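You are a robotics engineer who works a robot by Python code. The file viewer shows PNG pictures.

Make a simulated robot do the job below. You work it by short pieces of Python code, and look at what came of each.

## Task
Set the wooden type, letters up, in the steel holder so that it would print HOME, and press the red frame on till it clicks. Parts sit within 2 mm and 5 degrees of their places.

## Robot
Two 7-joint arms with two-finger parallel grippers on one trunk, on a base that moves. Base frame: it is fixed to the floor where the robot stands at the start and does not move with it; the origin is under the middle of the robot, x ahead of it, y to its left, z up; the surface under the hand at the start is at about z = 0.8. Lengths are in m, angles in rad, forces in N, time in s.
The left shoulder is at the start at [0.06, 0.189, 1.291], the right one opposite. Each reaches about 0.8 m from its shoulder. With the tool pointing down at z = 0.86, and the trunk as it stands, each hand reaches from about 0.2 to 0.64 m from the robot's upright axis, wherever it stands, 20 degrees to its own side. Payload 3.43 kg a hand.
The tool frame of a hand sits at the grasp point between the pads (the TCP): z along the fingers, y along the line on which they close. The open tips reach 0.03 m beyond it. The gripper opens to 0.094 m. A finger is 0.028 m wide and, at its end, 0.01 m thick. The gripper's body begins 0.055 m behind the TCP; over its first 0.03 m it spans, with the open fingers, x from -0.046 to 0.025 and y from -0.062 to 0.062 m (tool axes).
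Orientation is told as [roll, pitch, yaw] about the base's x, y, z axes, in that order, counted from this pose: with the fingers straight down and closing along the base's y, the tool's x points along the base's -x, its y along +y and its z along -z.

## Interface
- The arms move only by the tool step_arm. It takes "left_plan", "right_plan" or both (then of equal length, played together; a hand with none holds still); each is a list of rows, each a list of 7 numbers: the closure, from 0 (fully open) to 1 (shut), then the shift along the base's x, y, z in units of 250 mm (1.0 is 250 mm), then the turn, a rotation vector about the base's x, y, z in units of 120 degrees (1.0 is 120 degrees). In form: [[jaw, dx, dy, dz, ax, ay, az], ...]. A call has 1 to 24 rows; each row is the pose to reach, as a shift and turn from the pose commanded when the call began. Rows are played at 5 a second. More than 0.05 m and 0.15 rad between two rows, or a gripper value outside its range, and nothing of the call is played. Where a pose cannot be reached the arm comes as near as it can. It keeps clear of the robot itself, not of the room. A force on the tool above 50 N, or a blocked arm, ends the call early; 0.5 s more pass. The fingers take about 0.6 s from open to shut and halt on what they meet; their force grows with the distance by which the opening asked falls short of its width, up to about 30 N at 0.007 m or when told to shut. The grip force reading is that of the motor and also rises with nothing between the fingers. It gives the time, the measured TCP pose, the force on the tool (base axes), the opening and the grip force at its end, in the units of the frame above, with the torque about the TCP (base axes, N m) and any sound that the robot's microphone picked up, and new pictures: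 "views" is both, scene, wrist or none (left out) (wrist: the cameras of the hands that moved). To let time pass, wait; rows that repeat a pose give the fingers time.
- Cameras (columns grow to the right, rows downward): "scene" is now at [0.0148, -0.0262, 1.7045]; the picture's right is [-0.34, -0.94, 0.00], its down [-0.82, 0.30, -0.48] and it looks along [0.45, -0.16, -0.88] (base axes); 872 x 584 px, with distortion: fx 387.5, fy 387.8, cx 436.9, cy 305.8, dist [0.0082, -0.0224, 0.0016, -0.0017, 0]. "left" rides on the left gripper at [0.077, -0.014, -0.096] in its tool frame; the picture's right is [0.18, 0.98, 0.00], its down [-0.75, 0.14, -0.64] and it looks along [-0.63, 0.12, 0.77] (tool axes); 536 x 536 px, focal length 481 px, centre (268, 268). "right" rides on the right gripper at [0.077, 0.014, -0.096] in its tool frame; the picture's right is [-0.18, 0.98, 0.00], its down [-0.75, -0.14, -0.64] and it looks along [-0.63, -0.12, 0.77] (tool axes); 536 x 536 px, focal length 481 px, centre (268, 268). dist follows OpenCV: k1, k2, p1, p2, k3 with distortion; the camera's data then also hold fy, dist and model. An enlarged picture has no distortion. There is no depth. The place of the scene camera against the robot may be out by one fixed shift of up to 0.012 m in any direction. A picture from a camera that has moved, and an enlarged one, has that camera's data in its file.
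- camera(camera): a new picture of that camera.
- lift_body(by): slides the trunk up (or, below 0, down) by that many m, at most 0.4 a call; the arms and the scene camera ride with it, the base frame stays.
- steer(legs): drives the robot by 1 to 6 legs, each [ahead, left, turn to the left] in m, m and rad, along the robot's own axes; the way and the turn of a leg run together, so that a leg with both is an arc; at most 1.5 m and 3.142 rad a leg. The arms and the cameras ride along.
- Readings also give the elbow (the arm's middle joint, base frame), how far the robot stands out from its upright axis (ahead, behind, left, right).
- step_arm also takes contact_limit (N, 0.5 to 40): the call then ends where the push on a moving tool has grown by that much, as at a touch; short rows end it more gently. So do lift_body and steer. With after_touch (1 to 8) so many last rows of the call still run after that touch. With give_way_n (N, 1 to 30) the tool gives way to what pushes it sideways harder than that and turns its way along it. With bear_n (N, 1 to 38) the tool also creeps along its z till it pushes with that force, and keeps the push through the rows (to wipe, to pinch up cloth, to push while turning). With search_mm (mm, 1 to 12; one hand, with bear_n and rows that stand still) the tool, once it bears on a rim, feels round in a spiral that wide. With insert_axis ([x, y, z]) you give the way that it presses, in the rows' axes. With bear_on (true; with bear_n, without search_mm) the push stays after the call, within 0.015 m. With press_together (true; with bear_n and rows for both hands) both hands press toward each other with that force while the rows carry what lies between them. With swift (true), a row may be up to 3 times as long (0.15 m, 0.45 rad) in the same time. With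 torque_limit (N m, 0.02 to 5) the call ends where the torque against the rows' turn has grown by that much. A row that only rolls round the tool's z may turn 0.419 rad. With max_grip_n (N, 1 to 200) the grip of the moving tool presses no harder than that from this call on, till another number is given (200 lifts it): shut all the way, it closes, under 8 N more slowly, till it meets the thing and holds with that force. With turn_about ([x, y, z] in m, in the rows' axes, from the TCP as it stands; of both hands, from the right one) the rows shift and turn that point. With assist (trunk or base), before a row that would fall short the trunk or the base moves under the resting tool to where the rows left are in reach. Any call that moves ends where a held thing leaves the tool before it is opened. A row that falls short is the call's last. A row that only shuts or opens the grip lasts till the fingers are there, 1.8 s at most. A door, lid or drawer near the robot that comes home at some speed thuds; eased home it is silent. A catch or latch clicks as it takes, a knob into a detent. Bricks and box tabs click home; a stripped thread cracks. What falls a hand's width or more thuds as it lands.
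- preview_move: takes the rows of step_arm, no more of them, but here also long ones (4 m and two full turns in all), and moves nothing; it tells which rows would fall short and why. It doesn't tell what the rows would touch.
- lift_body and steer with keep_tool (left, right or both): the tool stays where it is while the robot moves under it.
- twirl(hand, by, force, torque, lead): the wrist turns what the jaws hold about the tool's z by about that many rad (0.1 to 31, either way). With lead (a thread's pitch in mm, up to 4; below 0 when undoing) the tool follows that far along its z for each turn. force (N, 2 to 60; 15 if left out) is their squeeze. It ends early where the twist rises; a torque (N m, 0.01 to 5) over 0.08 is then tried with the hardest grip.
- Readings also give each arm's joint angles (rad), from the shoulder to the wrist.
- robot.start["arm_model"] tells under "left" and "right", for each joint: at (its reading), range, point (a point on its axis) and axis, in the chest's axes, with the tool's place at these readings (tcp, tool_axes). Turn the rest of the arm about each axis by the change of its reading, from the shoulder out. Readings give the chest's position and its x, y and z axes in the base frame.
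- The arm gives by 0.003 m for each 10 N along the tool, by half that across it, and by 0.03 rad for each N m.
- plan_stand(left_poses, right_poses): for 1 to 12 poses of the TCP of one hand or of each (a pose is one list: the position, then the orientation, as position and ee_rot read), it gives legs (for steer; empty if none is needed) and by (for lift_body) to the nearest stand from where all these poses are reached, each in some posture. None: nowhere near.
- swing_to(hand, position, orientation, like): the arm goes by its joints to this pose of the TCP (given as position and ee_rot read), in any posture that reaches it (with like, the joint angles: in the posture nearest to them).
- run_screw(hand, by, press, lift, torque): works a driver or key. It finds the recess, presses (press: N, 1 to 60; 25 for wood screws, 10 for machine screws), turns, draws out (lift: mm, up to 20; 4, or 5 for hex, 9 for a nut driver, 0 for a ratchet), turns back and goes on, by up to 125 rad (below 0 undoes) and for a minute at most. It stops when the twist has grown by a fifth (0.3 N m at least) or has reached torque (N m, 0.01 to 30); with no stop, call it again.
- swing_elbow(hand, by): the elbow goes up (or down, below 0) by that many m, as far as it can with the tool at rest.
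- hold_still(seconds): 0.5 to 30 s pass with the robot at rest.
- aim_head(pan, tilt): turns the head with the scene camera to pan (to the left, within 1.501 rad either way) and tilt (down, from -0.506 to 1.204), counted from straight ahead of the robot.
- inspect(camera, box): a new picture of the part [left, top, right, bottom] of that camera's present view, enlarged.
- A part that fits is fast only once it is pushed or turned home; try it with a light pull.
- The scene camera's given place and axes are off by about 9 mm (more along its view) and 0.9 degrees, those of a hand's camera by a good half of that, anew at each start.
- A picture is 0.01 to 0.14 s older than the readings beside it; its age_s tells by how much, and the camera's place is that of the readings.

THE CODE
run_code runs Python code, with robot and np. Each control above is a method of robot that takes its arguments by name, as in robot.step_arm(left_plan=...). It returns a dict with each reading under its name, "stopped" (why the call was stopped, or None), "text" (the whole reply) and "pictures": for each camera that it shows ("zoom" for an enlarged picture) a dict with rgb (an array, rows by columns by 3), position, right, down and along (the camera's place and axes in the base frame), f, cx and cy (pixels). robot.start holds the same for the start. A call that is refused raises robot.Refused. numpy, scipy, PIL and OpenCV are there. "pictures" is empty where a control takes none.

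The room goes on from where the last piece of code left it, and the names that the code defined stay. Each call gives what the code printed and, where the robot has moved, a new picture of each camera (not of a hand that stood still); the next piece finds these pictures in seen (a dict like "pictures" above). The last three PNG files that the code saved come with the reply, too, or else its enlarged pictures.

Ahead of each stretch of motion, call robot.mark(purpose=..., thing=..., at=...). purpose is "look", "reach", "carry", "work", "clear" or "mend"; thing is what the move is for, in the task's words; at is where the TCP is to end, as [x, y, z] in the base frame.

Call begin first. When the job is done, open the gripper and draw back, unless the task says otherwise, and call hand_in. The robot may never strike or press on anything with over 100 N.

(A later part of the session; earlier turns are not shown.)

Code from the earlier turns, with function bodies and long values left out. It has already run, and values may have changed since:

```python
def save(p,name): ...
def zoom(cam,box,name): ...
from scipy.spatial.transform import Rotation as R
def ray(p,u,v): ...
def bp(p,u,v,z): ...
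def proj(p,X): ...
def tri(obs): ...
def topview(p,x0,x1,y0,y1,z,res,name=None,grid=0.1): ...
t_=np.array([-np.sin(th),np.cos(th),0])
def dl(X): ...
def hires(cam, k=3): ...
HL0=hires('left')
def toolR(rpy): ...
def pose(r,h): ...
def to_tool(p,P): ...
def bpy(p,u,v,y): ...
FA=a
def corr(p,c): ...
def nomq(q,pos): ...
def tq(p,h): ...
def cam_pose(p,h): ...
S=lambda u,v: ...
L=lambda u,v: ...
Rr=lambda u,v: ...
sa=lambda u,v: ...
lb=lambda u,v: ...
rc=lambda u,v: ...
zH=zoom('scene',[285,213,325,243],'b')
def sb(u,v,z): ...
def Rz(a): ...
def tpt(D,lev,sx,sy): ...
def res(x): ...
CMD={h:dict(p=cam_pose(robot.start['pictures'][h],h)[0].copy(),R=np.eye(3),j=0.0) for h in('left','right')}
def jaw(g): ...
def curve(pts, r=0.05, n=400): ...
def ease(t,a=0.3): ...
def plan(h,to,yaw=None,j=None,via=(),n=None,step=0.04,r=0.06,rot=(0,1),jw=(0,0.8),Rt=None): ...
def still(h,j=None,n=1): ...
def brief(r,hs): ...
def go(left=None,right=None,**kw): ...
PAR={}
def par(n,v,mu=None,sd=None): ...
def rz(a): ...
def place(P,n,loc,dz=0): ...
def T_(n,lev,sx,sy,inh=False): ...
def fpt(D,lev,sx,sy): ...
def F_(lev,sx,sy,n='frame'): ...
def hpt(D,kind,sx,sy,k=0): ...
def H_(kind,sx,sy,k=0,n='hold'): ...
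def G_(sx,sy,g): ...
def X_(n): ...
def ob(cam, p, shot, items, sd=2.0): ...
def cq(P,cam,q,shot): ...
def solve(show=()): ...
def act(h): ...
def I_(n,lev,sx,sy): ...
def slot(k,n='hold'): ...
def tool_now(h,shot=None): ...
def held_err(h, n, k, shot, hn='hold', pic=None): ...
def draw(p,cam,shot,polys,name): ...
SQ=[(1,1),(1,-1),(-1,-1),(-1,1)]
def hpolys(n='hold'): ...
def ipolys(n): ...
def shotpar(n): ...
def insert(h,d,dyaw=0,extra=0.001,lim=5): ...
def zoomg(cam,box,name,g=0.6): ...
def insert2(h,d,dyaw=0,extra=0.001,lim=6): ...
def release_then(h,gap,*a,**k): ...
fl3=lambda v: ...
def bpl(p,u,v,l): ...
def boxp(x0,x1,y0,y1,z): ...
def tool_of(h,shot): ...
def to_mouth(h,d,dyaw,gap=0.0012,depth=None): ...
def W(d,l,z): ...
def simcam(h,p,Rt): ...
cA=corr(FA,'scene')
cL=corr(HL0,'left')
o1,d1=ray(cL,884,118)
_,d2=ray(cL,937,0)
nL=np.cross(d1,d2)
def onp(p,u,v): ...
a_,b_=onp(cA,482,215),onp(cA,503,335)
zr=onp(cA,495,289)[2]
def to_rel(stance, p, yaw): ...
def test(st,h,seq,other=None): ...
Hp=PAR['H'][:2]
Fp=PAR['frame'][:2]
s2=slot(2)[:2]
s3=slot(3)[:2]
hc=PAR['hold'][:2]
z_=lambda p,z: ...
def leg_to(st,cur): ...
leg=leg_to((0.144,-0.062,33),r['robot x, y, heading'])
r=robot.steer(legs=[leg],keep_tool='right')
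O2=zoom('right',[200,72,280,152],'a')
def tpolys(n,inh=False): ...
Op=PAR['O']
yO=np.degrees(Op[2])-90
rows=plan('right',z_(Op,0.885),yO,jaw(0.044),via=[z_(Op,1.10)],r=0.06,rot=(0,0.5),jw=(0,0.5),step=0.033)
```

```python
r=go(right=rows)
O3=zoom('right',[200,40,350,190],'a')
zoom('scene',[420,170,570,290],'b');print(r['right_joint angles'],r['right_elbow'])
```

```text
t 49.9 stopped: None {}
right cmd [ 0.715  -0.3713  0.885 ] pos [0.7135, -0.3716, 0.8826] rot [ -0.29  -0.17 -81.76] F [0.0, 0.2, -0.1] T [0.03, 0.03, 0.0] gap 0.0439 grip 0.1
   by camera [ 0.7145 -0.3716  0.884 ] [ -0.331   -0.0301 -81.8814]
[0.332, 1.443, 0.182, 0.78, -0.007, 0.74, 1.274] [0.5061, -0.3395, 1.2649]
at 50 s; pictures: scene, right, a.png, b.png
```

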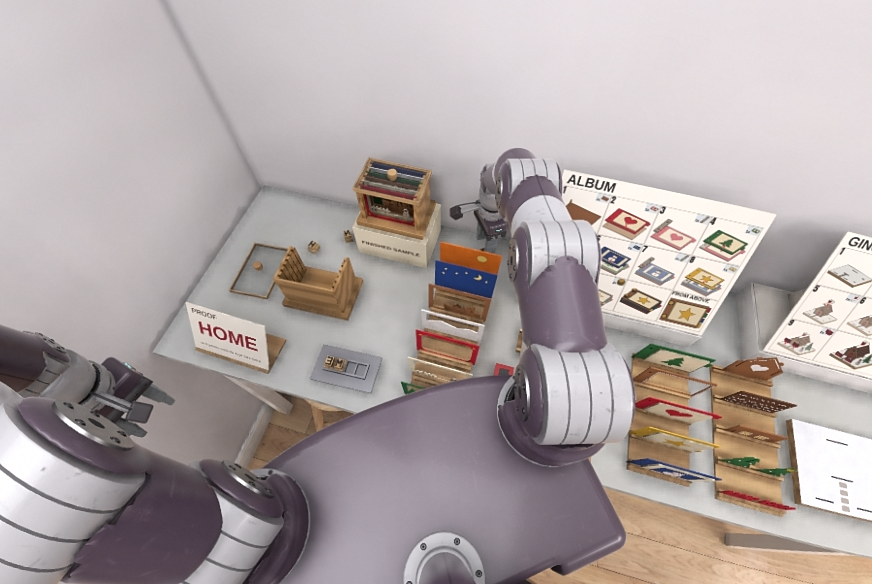

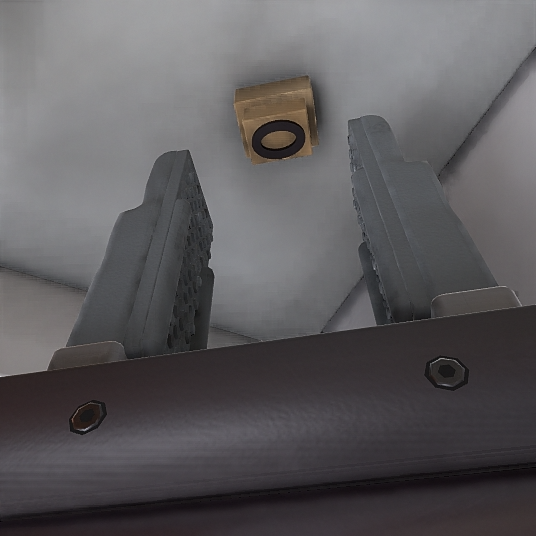

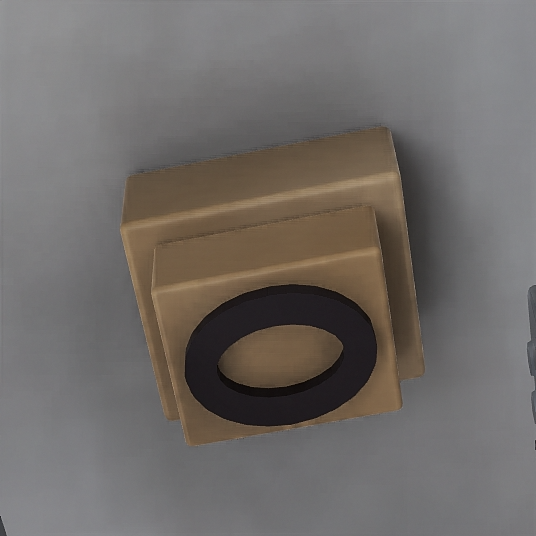

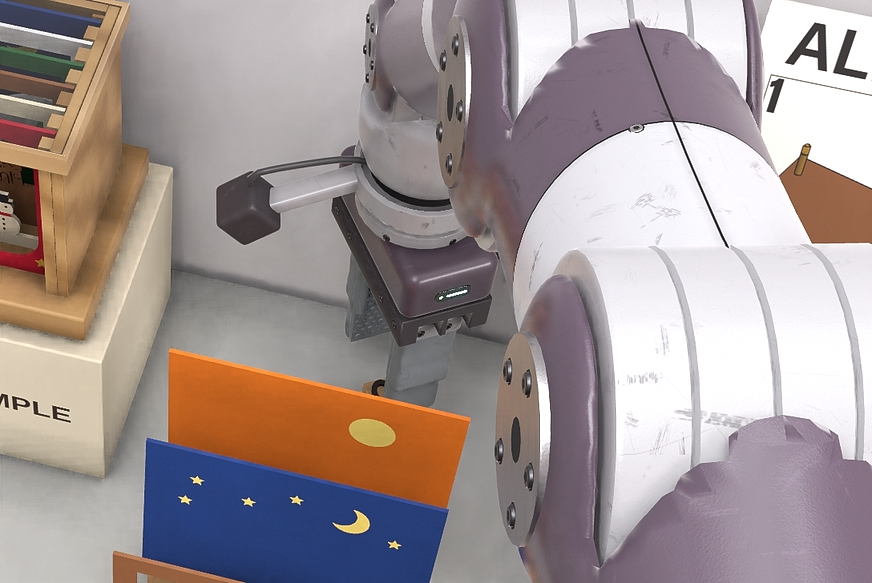

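```python
shotpar('r13')
ob('right',O3,'r13',[(T_('O',*o[:3]),*o[3:]) for o in [(3,-1,1,150,290),(3,1,1,381,248),(3,1,-1,402,409),(3,-1,-1,186,446),(2,-1,1,155,244),(2,1,1,373,204),(1,-1,1,119,226),(1,1,1,400,174),(1,1,-1,425,374),(1,-1,-1,166,420),(0,-1,1,127,175),(0,1,1,390,125)]],2)
solve(['O','zt'])
def grab(h,n,shot,flip,dz=0.045):
    p,e=tool_of(h,shot); dd=np.array([*PAR[n][:2],PAR['zt'][0]+dz])-p; dy=(np.degrees(PAR[n][2])+flip-e[2]+180)%360-180; print(dd,dy)
    rows=plan(h,CMD[h]['p']+dd,j=jaw(0.036),n=5,Rt=Rz(np.radians(dy))@CMD[h]['R']); rows+=[[1.0]+rows[-1][1:]]
    assert np.abs(dd[:2]).max()<0.008 and abs(dy)<5
    return go(**{h:rows},max_grip_n=25)
r=grab('right','O','r13',-90)
O4=zoom('right',[200,95,350,245],'a')
```

```text
cost 47.106388456804254
O [ 0.7156 -0.372   0.1399] +- [0.0009 0.001  0.0042]
zt [0.8005] +- [0.0013]
[ 0.0014 -0.0006 -0.038 ] -0.10313603053646148
t 52.2 stopped: None {}
right cmd [ 0.7165 -0.3719  0.847 ] pos [0.7158, -0.3713, 0.8458] rot [ -0.29  -0.23 -81.76] F [-0.1, 0.1, 0.2] T [-0.01, -0.01, -0.01] gap 0.0212 grip 22.8
   by camera [ 0.7157 -0.3709  0.8472] [ -0.2452  -0.2044 -81.8661]
at 52 s; pictures: scene, right, a.png
```

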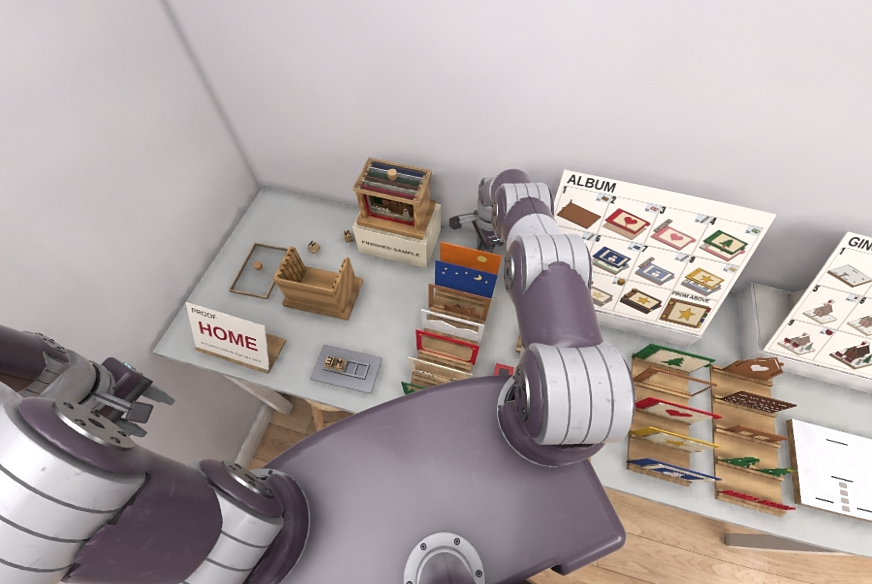

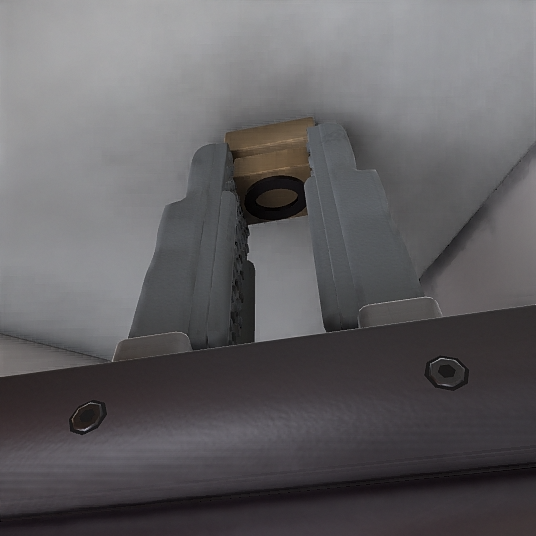

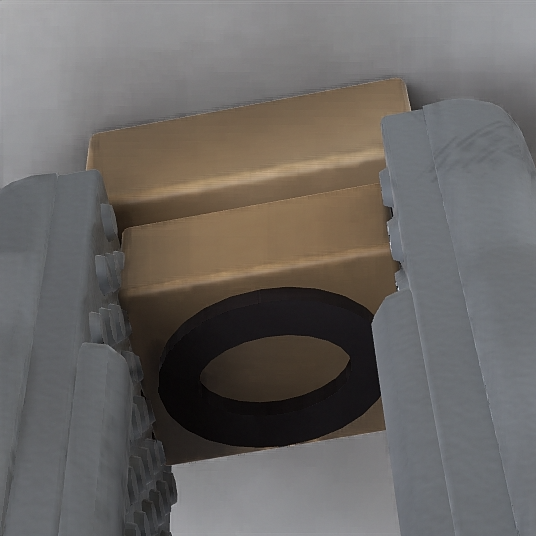

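```python
par('Oh',[0,0,.045,0,0,0],sd=[.003,.0004,.003,.01,.02,.01])
ob('right',O4,None,[(I_('Oh',0,1,-1),90,134),(I_('Oh',0,-1,-1),405,76),(I_('Oh',2,1,-1),123,229),(I_('Oh',3,1,-1),120,296),(I_('Oh',3,1,1),165,465)],2.5)
solve(['Oh'])
def ease(t,a=0.22):
    v=1/(1-a)
    return v*t*t/(2*a) if t<a else (1-v*(1-t)**2/(2*a) if t>1-a else v*(t-a/2))
T=slot(2);print(T)
c=CMD['right']['p']
tg=np.array([T[0]+0.001,T[1],0.8685])-toolR([0,0,np.radians(66.5)])@np.r_[PAR['Oh'][:2],0]
rows=plan('right',tg,66.5,via=[z_(c,1.095),z_(tg,1.06)],r=0.085,rot=(0.05,0.97),n=24)
a=np.array([[0]*7]+rows);print(np.linalg.norm(np.diff(a[:,1:4],axis=0),axis=1).max()*.25,np.abs(np.diff(a[:,6])).max()*2.094)
print(np.array([dl(c+x[1:4]*.25) for x in a]))
pv=robot.preview_move(right_plan=rows)['text'];print(pv)
```

```text
cost 47.93507881924798
Oh [-0.0004  0.0001  0.0454  0.0006  0.0107 -0.0003] +- [0.0006 0.0002 0.0014 0.0073 0.0124 0.0071]
[0.4475 0.0187 0.8087]
0.045408265467000275 0.15047002767504533
[[ 0.8048 -0.0624  0.847 ]
 [ 0.8048 -0.0624  0.8513]
 [ 0.8048 -0.0624  0.8642]
 [ 0.8048 -0.0624  0.8857]
 [ 0.8048 -0.0624  0.9158]
 [ 0.8048 -0.0624  0.9545]
 [ 0.8048 -0.0624  0.9996]
 [ 0.801  -0.06    1.0445]
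 [ 0.7783 -0.0455  1.0797]
 [ 0.7413 -0.0219  1.0891]
 [ 0.7031  0.0025  1.0861]
 [ 0.6649  0.0268  1.0827]
 [ 0.6267  0.0511  1.0794]
 [ 0.5885  0.0755  1.076 ]
 [ 0.5504  0.0998  1.0727]
 [ 0.5122  0.1242  1.0693]
 [ 0.474   0.1485  1.0659]
 [ 0.4375  0.1718  1.0534]
 [ 0.4125  0.1877  1.02  ]
 [ 0.4057  0.1921  0.976 ]
 [ 0.4057  0.1921  0.9373]
 [ 0.4057  0.1921  0.9072]
 [ 0.4057  0.1921  0.8857]
 [ 0.4057  0.1921  0.8728]
 [ 0.4057  0.1921  0.8685]]
every row is in reach
at 52 s; pictures: scene
```

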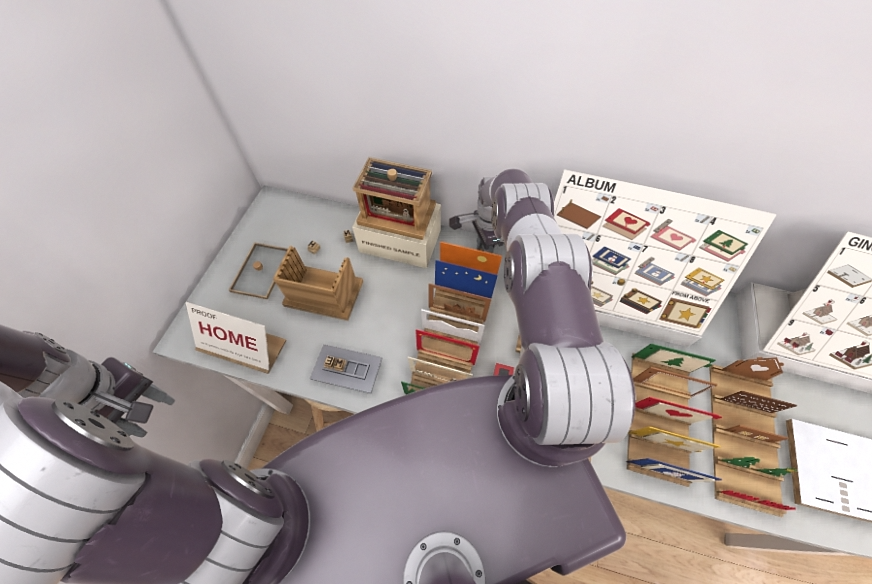

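```python
rows=plan('right',tg,66.5,via=[z_(c,1.095),z_(tg,1.06)],r=0.085,rot=(0.03,0.97),n=24)
robot.mark(purpose='carry',thing='wooden type O',at=fl3([T[0],T[1],0.854]))
r=go(right=rows)
O5=zoomg('right',[185,5,345,165],'a',0.8)
O5w=zoomg('right',[50,0,450,400],'b',0.8)
```

```text
t 58.0 stopped: None {}
right cmd [0.4485 0.0183 0.8685] pos [0.4476, 0.0174, 0.8684] rot [-0.23  0.11 66.41] F [-0.1, 0.0, 0.2] T [0.01, 0.02, 0.02] gap 0.0212 grip 23.0
   by camera [0.4491 0.0194 0.868 ] [-0.2914  0.0612 66.3609]
at 58 s; pictures: scene, right, a.png, b.png
```

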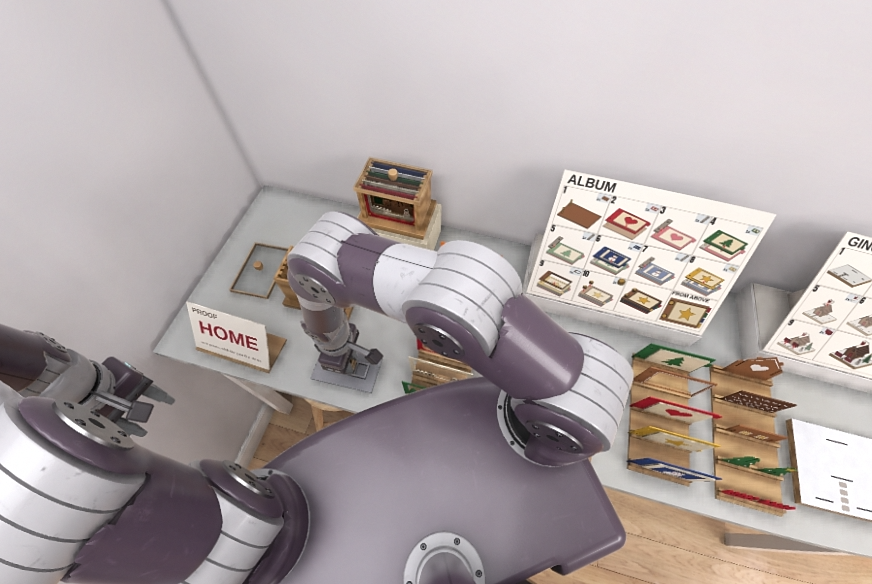

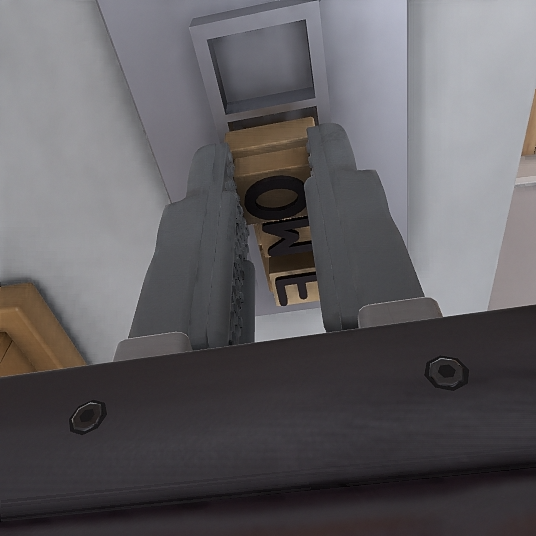

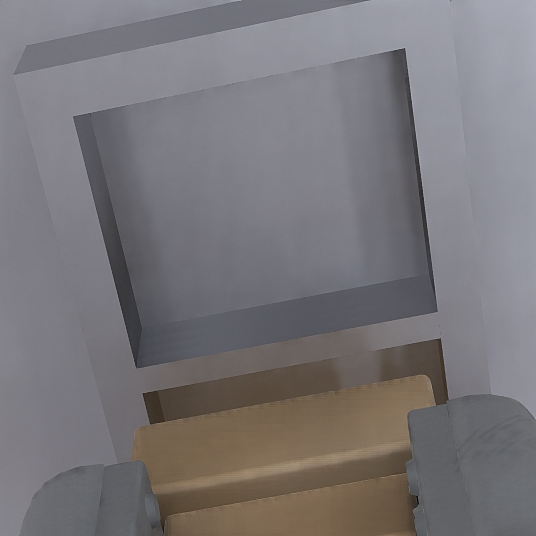

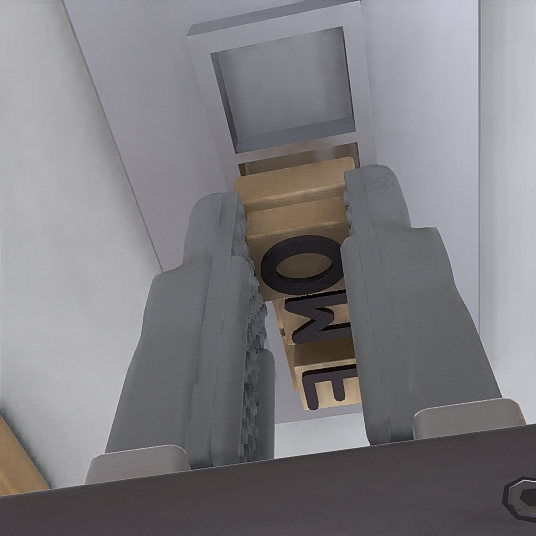

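```python
par('r14',np.zeros(6),sd=[.0015]*3+[.002]*3)
ob('right',O5,'r14',[(H_('poc',1,-1,3),73,116),(H_('poc',-1,-1,3),405.5,48),(H_('poc',-1,1,3),437.5,311.5),(H_('poc',1,1,3),136,368.5),(H_('flo',1,1,3),140.5,328),(H_('flo',-1,1,3),427,274),(H_('poc',1,-1,2),142,393.5),(H_('poc',-1,-1,2),440.5,338),(H_('rim',1,-1),13,74.5),(H_('rim0',1,-1),26,46)],1.2)
ob('right',O5,None,[(I_('Oh',0,1,-1),134.5,428),(I_('Oh',0,-1,-1),430,373)],2)
solve(['Oh','hold','r14'])
d,e=held_err('right','Oh',2,'r14');print(dl(d),tool_of('right','r14'))
if np.abs(d[:2]).max()<0.004 and d[2]<-0.012:
    r=to_mouth('right',d*[.85,.85,1],-e[2])
    O6=zoomg('right',[185,15,345,175],'a',0.8)
```

```text
cost 50.538551492837406
Oh [-0.0003  0.0002  0.0452  0.0007  0.0087 -0.0004] +- [0.0005 0.0002 0.0013 0.0068 0.0112 0.0062]
hold [ 0.4525  0.0302 -0.4108] +- [0.0004 0.0004 0.002 ]
r14 [-0.0002 -0.0002 -0.0008  0.0008  0.0012 -0.0007] +- [0.0005 0.0005 0.0005 0.0021 0.0022 0.0017]
foot [0.4489 0.019  0.8232] to go [-0.0013 -0.0002 -0.0145] turn error deg [-0.6652 -0.0336 -0.0086]
[-0.0012 -0.0007 -0.0145] (array([0.4487, 0.0188, 0.8684]), array([-0.257 ,  0.1006, 66.4332]))
t 58.7 stopped: None {}
right cmd [0.4473 0.0181 0.8652] pos [0.4465, 0.0187, 0.8645] rot [-0.23  0.11 66.41] F [0.1, 0.4, -0.7] T [0.01, 0.0, 0.02] gap 0.0212 grip 22.2
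   by camera [0.4477 0.0185 0.8653] [-0.3269  0.2381 66.4477]
at 59 s; pictures: scene, right, a.png
```

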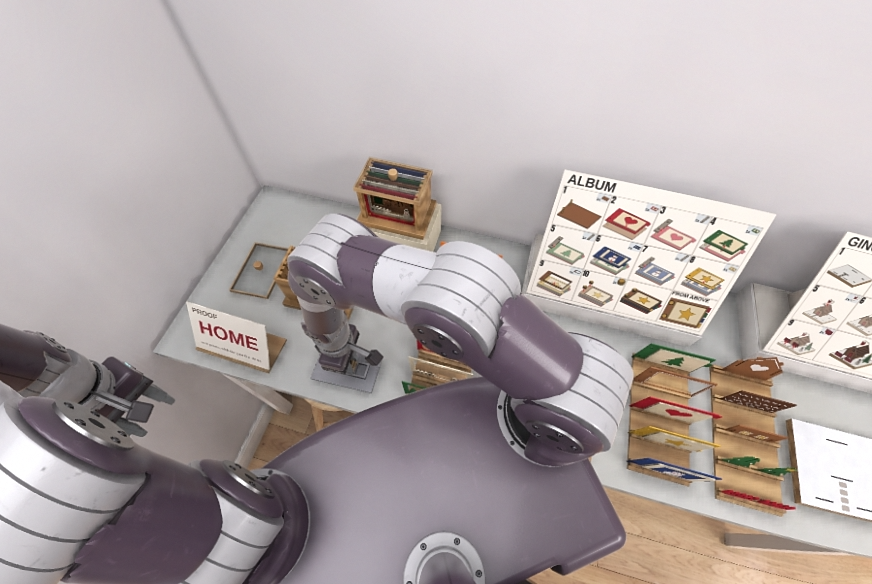

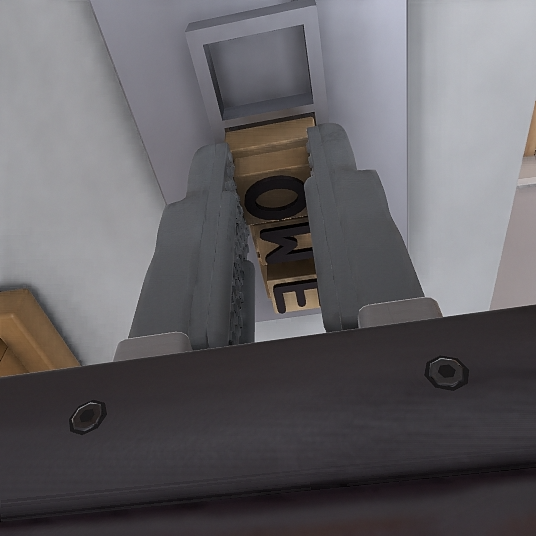

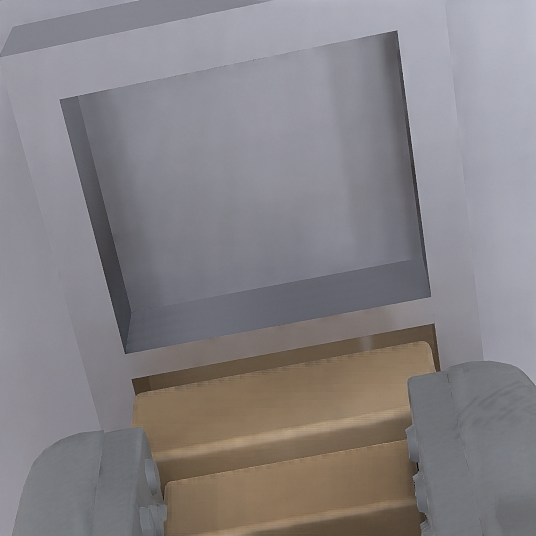

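```python
par('r15',np.zeros(6),sd=[.0015]*3+[.002]*3)
ob('right',O6,'r15',[(H_('poc',1,-1,3),59.5,99.5),(H_('poc',-1,-1,3),398,30),(H_('poc',-1,1,3),431.5,296.5),(H_('poc',1,1,3),125,354),(H_('flo',1,1,3),131,312),(H_('flo',-1,1,3),421,257),(H_('poc',1,-1,2),131,379.5),(H_('poc',-1,-1,2),435,323),(H_('rim0',1,-1),13,28)],1.2)
solve(['r15'])
d,e=held_err('right','Oh',2,'r15');print(dl(d),tool_of('right','r15'))
if np.abs(d[:2]).max()<0.0015:
    r=insert2('right',d,-e[2],extra=0.0007)
    O7=zoomg('right',[185,30,345,190],'a',0.8)
```

```text
cost 52.18128520039708
r15 [0.0001 0.0002 0.0005 0.0002 0.0003 0.0007] +- [0.0005 0.0005 0.0005 0.0019 0.0019 0.0017]
foot [0.4479 0.0191 0.8199] to go [-0.0004 -0.0003 -0.0111] turn error deg [-0.7962  0.006  -0.0186]
[-0.0003 -0.0004 -0.0111] (array([0.4478, 0.019 , 0.865 ]), array([-0.2841,  0.2409, 66.4281]))
planned end [0.4469 0.0179 0.8535]
t 60.0 stopped: stopped in row 4 (right hand): the force on the tool changed by as much as was asked; the commanded pose now lies on the row's line, as far along as the tool got {}
right cmd [0.4476 0.0187 0.8651] pos [0.4463, 0.0189, 0.8643] rot [-0.23  0.11 66.41] F [0.3, 0.6, 0.8] T [0.01, -0.01, -0.01] gap 0.0212 grip 22.3
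   by camera [0.4476 0.0187 0.8651] [-0.3244  0.225  66.4504]
at 60 s; pictures: scene, a.png
```

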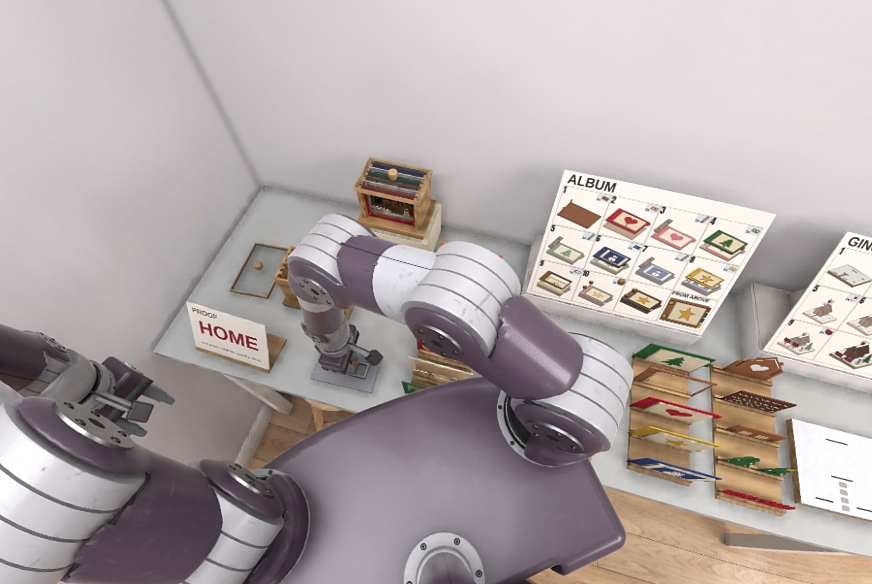

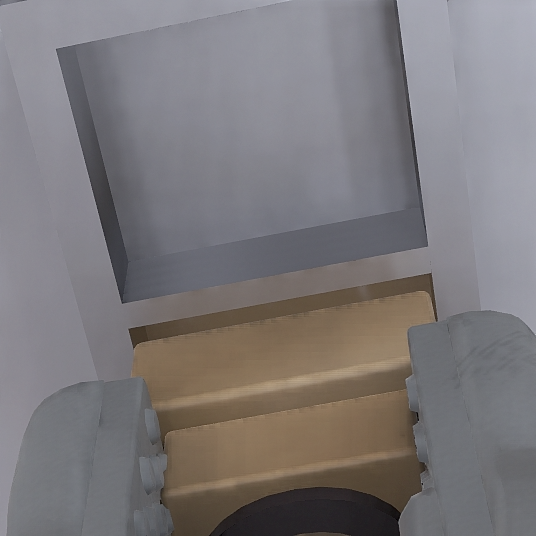

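```python
par('r16',np.zeros(6),sd=[.0015]*3+[.002]*3)
ob('right',O7,'r16',[(H_('poc',1,-1,3),56,49.5),(H_('poc',-1,1,3),428.5,246),(H_('poc',1,1,3),122,303.5),(H_('flo',1,1,3),128,262),(H_('flo',-1,1,3),418,207),(H_('poc',1,-1,2),128,329),(H_('poc',-1,-1,2),431.5,273)],1.2)
solve()
d,e=held_err('right','Oh',2,'r16');print(dl(d))
r=insert2('right',d-0.0002*t_,0,extra=0.0007)
O8=zoomg('right',[185,30,345,190],'a',0.8)
```

```text
cost 53.21563219309058
foot [0.4477 0.0192 0.8199] to go [-0.0001 -0.0004 -0.0112] turn error deg [-0.7815 -0.0023 -0.013 ]
[ 0.     -0.0005 -0.0112]
planned end [0.4474 0.0181 0.8532]
t 61.8 stopped: stopped in row 5 (right hand): the force on the tool changed by as much as was asked; the commanded pose now lies on the row's line, as far along as the tool got {}
right cmd [0.4471 0.0186 0.8561] pos [0.4459, 0.0176, 0.8544] rot [-0.46  0.17 66.41] F [1.4, -0.9, -0.7] T [-0.02, -0.04, 0.01] gap 0.0212 grip 22.6
   by camera [0.4471 0.0186 0.8561] [-0.5486  0.1971 66.4128]
at 62 s; pictures: scene, right, a.png
```

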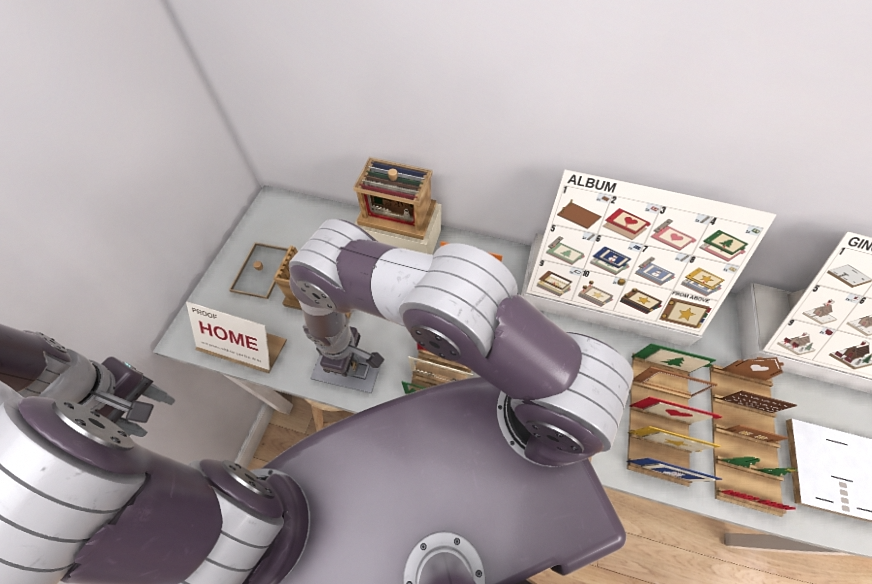

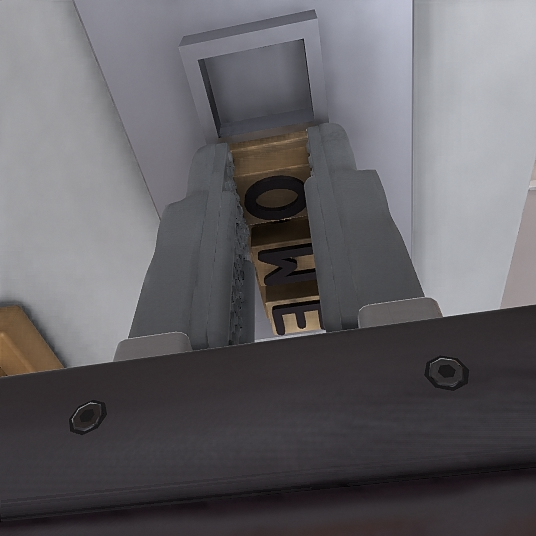

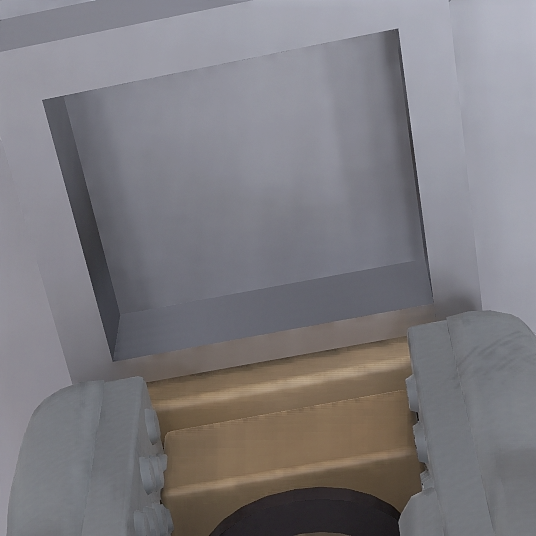

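```python
c=CMD['right']['p']
robot.mark(purpose='clear',thing='wooden type O',at=fl3(z_(c,1.03)))
rows=release_then('right',0.04,z_(c,1.03),45,jaw(0.068),rot=(0.25,1),jw=(0.2,1))
r=go(right=rows)
before={h:pose(r,h) for h in CMD}
leg=leg_to((0.048,0.17,-35),r['robot x, y, heading']);print(leg)
zoom('scene',[300,330,400,405],'a')
zoom('scene',[225,205,385,325],'b')
```

```text
t 64.2 stopped: None {}
right cmd [0.4471 0.0186 1.03  ] pos [0.4472, 0.0171, 1.0281] rot [-0.34 -0.06 45.03] F [0.3, 0.1, -0.5] T [0.02, 0.0, -0.03] gap 0.0684 grip 0.0
   by camera [0.447  0.0202 1.0299] [-0.261   0.0313 44.9465]
[-0.10206061345370493, 0.24812342877215565, -1.1862909661567111]
at 64 s; pictures: scene, right, a.png, b.png
```

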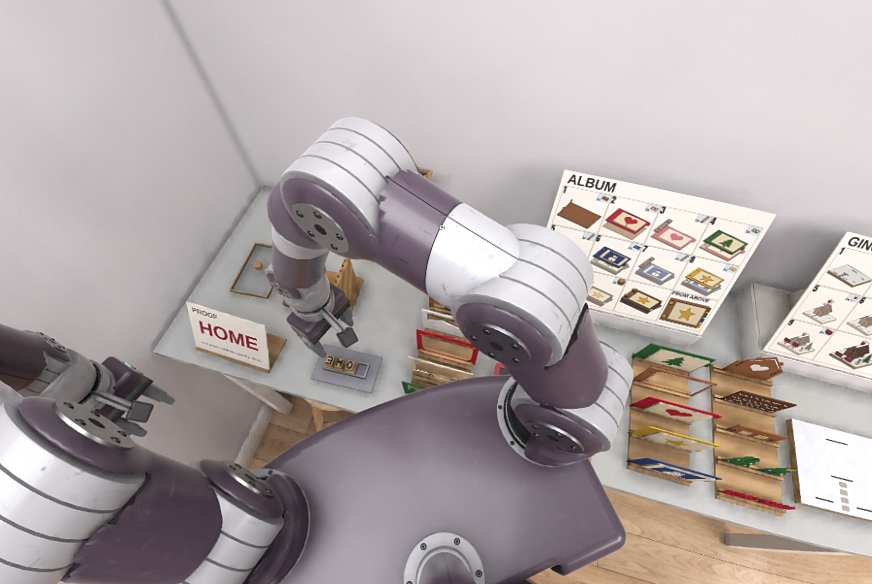

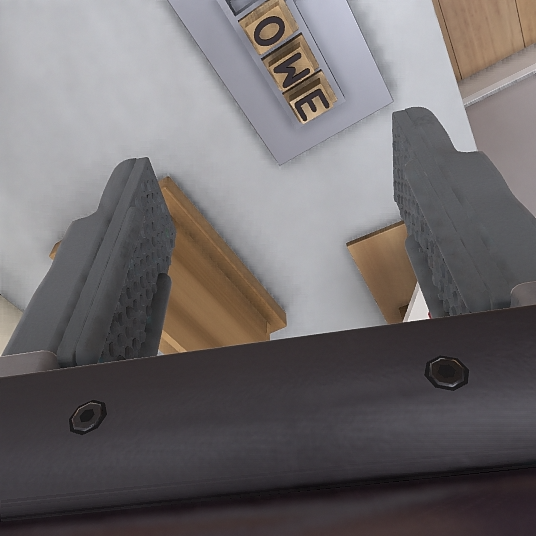

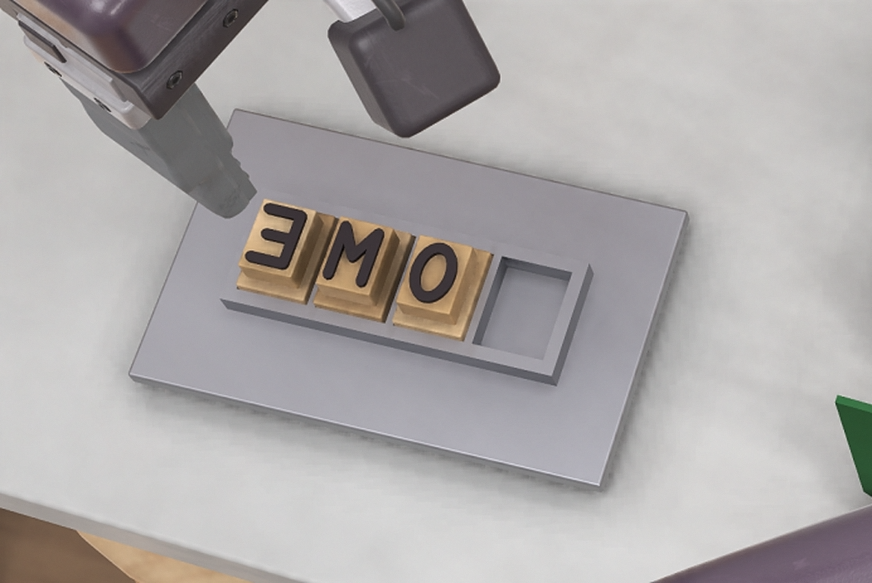

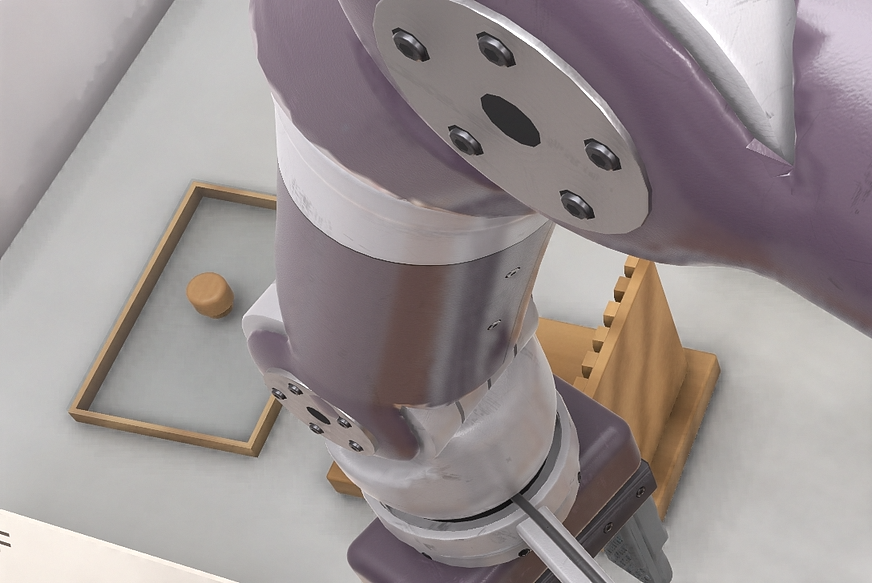

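```python
x,y,h=r['robot x, y, heading'];P=np.array([x,y,0.]);mn=9
obs=[W(.399,.153,0),W(.314,.447,0)]+[W(.418,.1875,0)*(1-k)+W(.348,.428,0)*k for k in np.linspace(0,1,8)]
for i in range(100):
    P=P+Rz(h+leg[2]/200)@np.array([leg[0],leg[1],0])/100;h+=leg[2]/100
    for o in obs:
        q=np.abs(Rz(-h)@(o-P))[:2]-[.196,.17]; mn=min(mn,np.linalg.norm(np.maximum(q,0))-.05-.013)
print(mn,dl(P),np.degrees(h)+23)
if mn>0.025:
    robot.mark(purpose='reach',thing='wooden type H',at=fl3(z_(PAR['H'],0.845)))
    h0=r['robot x, y, heading'][2]
    r=robot.steer(legs=[leg]);print(r['text'])
```

```text
0.039758098528447416 [0.048 0.17  0.   ] -35.00000000000001
time: 67.5
left_position: [0.5821, 0.0942, 1.0819]
left_ee_rot: [0.0, 0.0, -0.289]
left_contact_force: [0.3, 0.0, -0.1]
left_torque: [0.03, -0.01, 0.01]
left_finger_gap: 0.0481
left_grip_force: 0.1
left_joint angles: [0.651, 0.297, 0.442, 2.084, 0.0, 0.318, 0.047]
left_elbow: [0.469, 0.1318, 1.5342]
right_position: [0.3637, -0.1223, 1.0275]
right_ee_rot: [-0.003, 0.0, -0.376]
right_contact_force: [-0.1, -0.7, 0.0]
right_torque: [0.03, 0.04, -0.02]
right_finger_gap: 0.0684
right_grip_force: 0.1
right_joint angles: [-0.714, 0.576, 0.529, 1.592, -0.01, 0.443, 0.112]
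right_elbow: [0.2244, -0.0813, 1.4646]
trunk travel left (down, up): [-0.861, 0.129]
robot x, y, heading: [0.1095, 0.1375, -0.99]
stands out: [0.412, 0.264, 0.423, 0.28]
chest position: [0.1108, 0.1384, 1.2882]
chest axes: [[0.5511, -0.8345, -0.001], [0.8345, 0.5511, -0.0011], [0.0015, -0.0003, 1.0]]
head pan, tilt: [-0.347, 1.068]
at 68 s; pictures: scene, right, left
```

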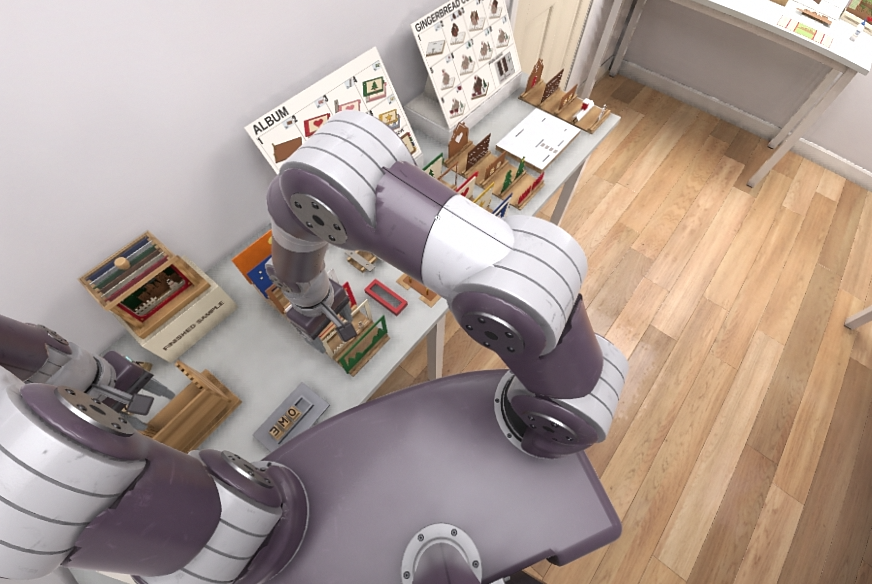

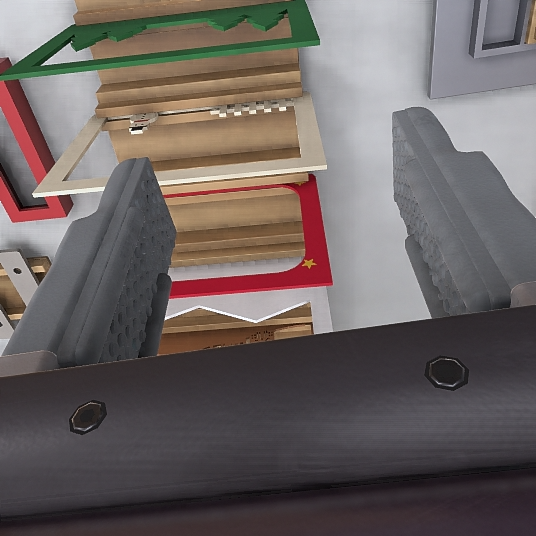

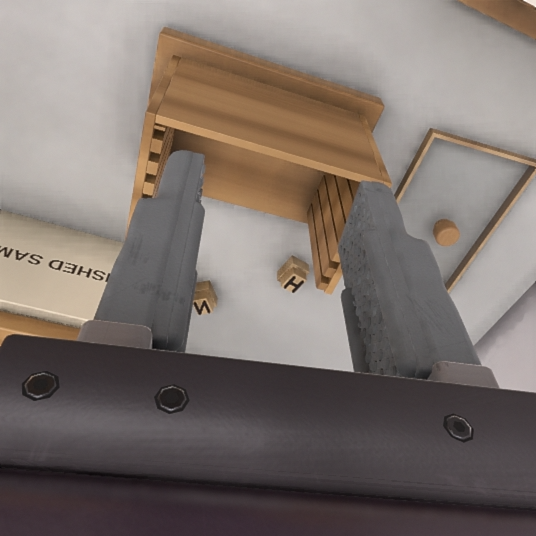

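```python
for h in CMD:
    P=cam_pose(r['pictures'][h] if h in r['pictures'] else seen[h],h)
    CMD[h]['p']=(P[0]+np.array(r[h+'_position']))/2+[0.0005,0.0003,0.0008]; CMD[h]['R']=Rz(r[h+'_ee_rot'][2]); print(CMD[h]['p'])
H1=zoom('left',[253,235,333,315],'a')
H1w=zoom('left',[130,15,430,315],'b')
```

```text
[0.5831 0.0948 1.0832]
[ 0.3647 -0.1219  1.0292]
at 68 s; pictures: a.png, b.png
```

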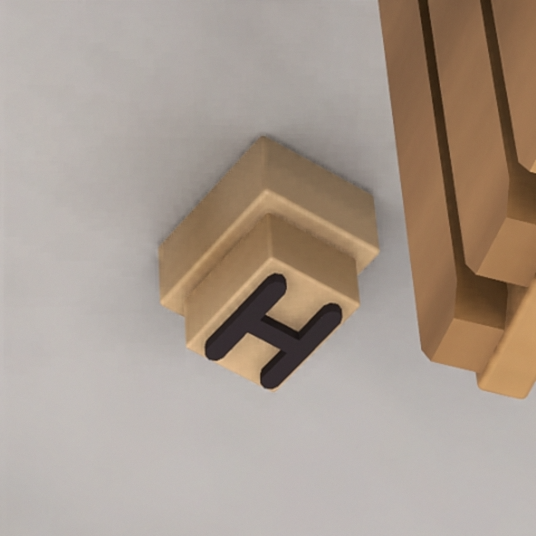

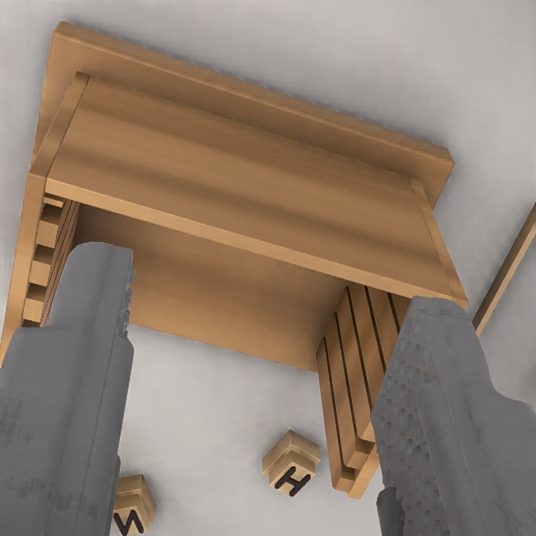

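```python
par('l1',np.zeros(6),sd=[.0015]*3+[.002]*3)
ob('left',H1,'l1',[(T_('H',*o[:3]),*o[3:]) for o in [(3,-1,-1,273,259),(3,-1,1,360,306),(3,1,1,273,393),(3,1,-1,185,346),(2,-1,-1,269,213),(1,-1,-1,268,191),(1,-1,1,379,250),(1,1,-1,160,302),(0,-1,-1,264,135),(0,-1,1,373,193),(0,1,-1,158,246)]],2)
solve(['H','left','l1']);Hp=PAR['H'];print(dl(z_(Hp,0)),np.degrees(Hp[2]))
X,e_=tri([(cq(PAR,'left',H1,'l1'),525,398),(cq(PAR,'scene',zH,'s0'),167,233)]);print('wall corner',dl(X),e_)
X2,e_=tri([(cq(PAR,'left',H1,'l1'),432,362),(cq(PAR,'scene',zH,'s0'),228,246)]);print('rib corner',dl(X2),e_)
yH=np.degrees(Hp[2])+90; Rm=toolR([0,0,np.radians(yH)])
print('in tool frame',Rm.T@(X-z_(Hp,.845)),Rm.T@(X2-z_(Hp,.845)))
Fp=PAR['frame']
pl=plan('left',z_(Hp,0.885),yH,jaw(0.044),via=[z_(Hp,1.04)],r=0.07,rot=(0,0.7),jw=(0,0.5),n=14)
pr=plan('right',z_(Fp,1.0),np.degrees(Fp[2]),n=14)
print(robot.preview_move(left_plan=pl+[pl[-1][:3]+[pl[-1][3]-0.041/.25]+pl[-1][4:]],right_plan=pr+pr[-1:])['text'])
print(np.array([dl(CMD['left']['p']+np.array(x[1:4])*.25) for x in pl]))
```

```text
cost 56.88077572169545
H [ 0.8232  0.0945 -0.7202] +- [0.0014 0.001  0.0081]
left [-0.0032 -0.001  -0.0116 -0.0029  0.003   0.0044] +- [0.0006 0.0008 0.0012 0.0033 0.0031 0.0027]
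l1 [ 0.0003 -0.0003 -0.0003 -0.0001  0.0004  0.0001] +- [0.0011 0.001  0.0014 0.0018 0.0018 0.002 ]
[0.7208 0.4086 0.    ] -41.264088775547485
wall corner [0.6371 0.4044 0.9278] [array([0.1, 0.9]), array([0.2, 0.5])]
rib corner [0.638  0.3941 0.9238] [array([ 0. , -1.1]), array([-0.1, -0.6])]
in tool frame [ 0.0302  0.0781 -0.0828] [ 0.0397  0.0741 -0.0788]
every row is in reach
[[0.5048 0.3172 1.0822]
 [0.5201 0.3237 1.0792]
 [0.5456 0.3345 1.0743]
 [0.5769 0.3477 1.0681]
 [0.6082 0.361  1.062 ]
 [0.6396 0.3742 1.0559]
 [0.6708 0.3874 1.0489]
 [0.6986 0.3992 1.0326]
 [0.716  0.4066 1.0041]
 [0.7208 0.4086 0.9701]
 [0.7208 0.4086 0.9355]
 [0.7208 0.4086 0.9075]
 [0.7208 0.4086 0.8906]
 [0.7208 0.4086 0.885 ]]
at 68 s; pictures: scene
```

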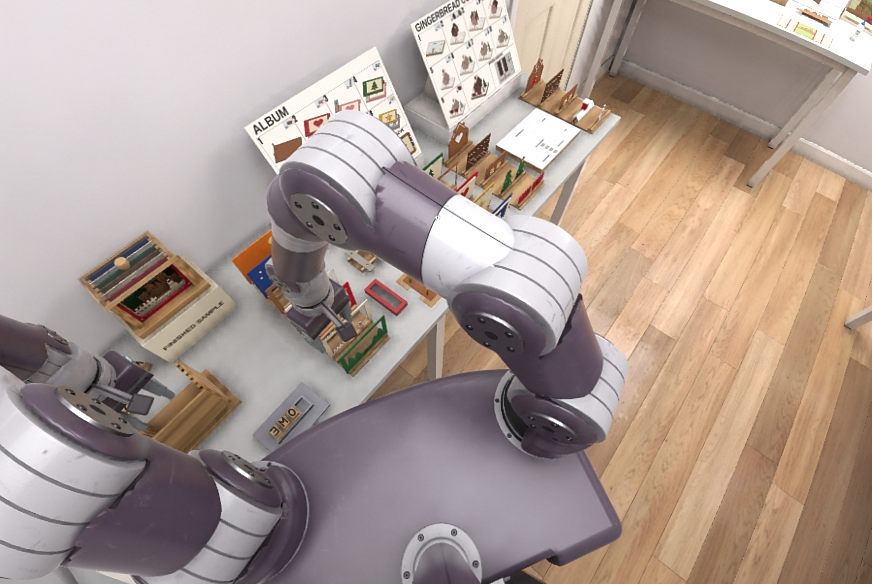

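```python
r=go(left=pl,right=pr)
H2=zoom('left',[220,60,370,210],'a')
H2w=zoom('left',[150,110,418,378],'b')
F1=zoom('right',[150,0,400,250],'c')
```

```text
t 71.4 stopped: None {}
left cmd [0.8232 0.0945 0.885 ] pos [0.821, 0.0943, 0.885] rot [ 0.    0.   48.82] F [-0.2, -0.6, 0.6] T [0.0, 0.03, 0.02] gap 0.0448 grip 0.0
   by camera [0.8219 0.0947 0.8866] [-0.0229 -0.0027 48.8439]
right cmd [ 0.337 -0.32   1.   ] pos [0.3379, -0.3194, 0.9976] rot [ -0.57   0.   -25.27] F [0.1, -0.6, 1.1] T [-0.01, -0.03, -0.04] gap 0.0684 grip 0.0
   by camera [ 0.3375 -0.3199  0.9987] [ -0.5937   0.0455 -25.3049]
at 71 s; pictures: scene, right, left, a.png, b.png, c.png
```

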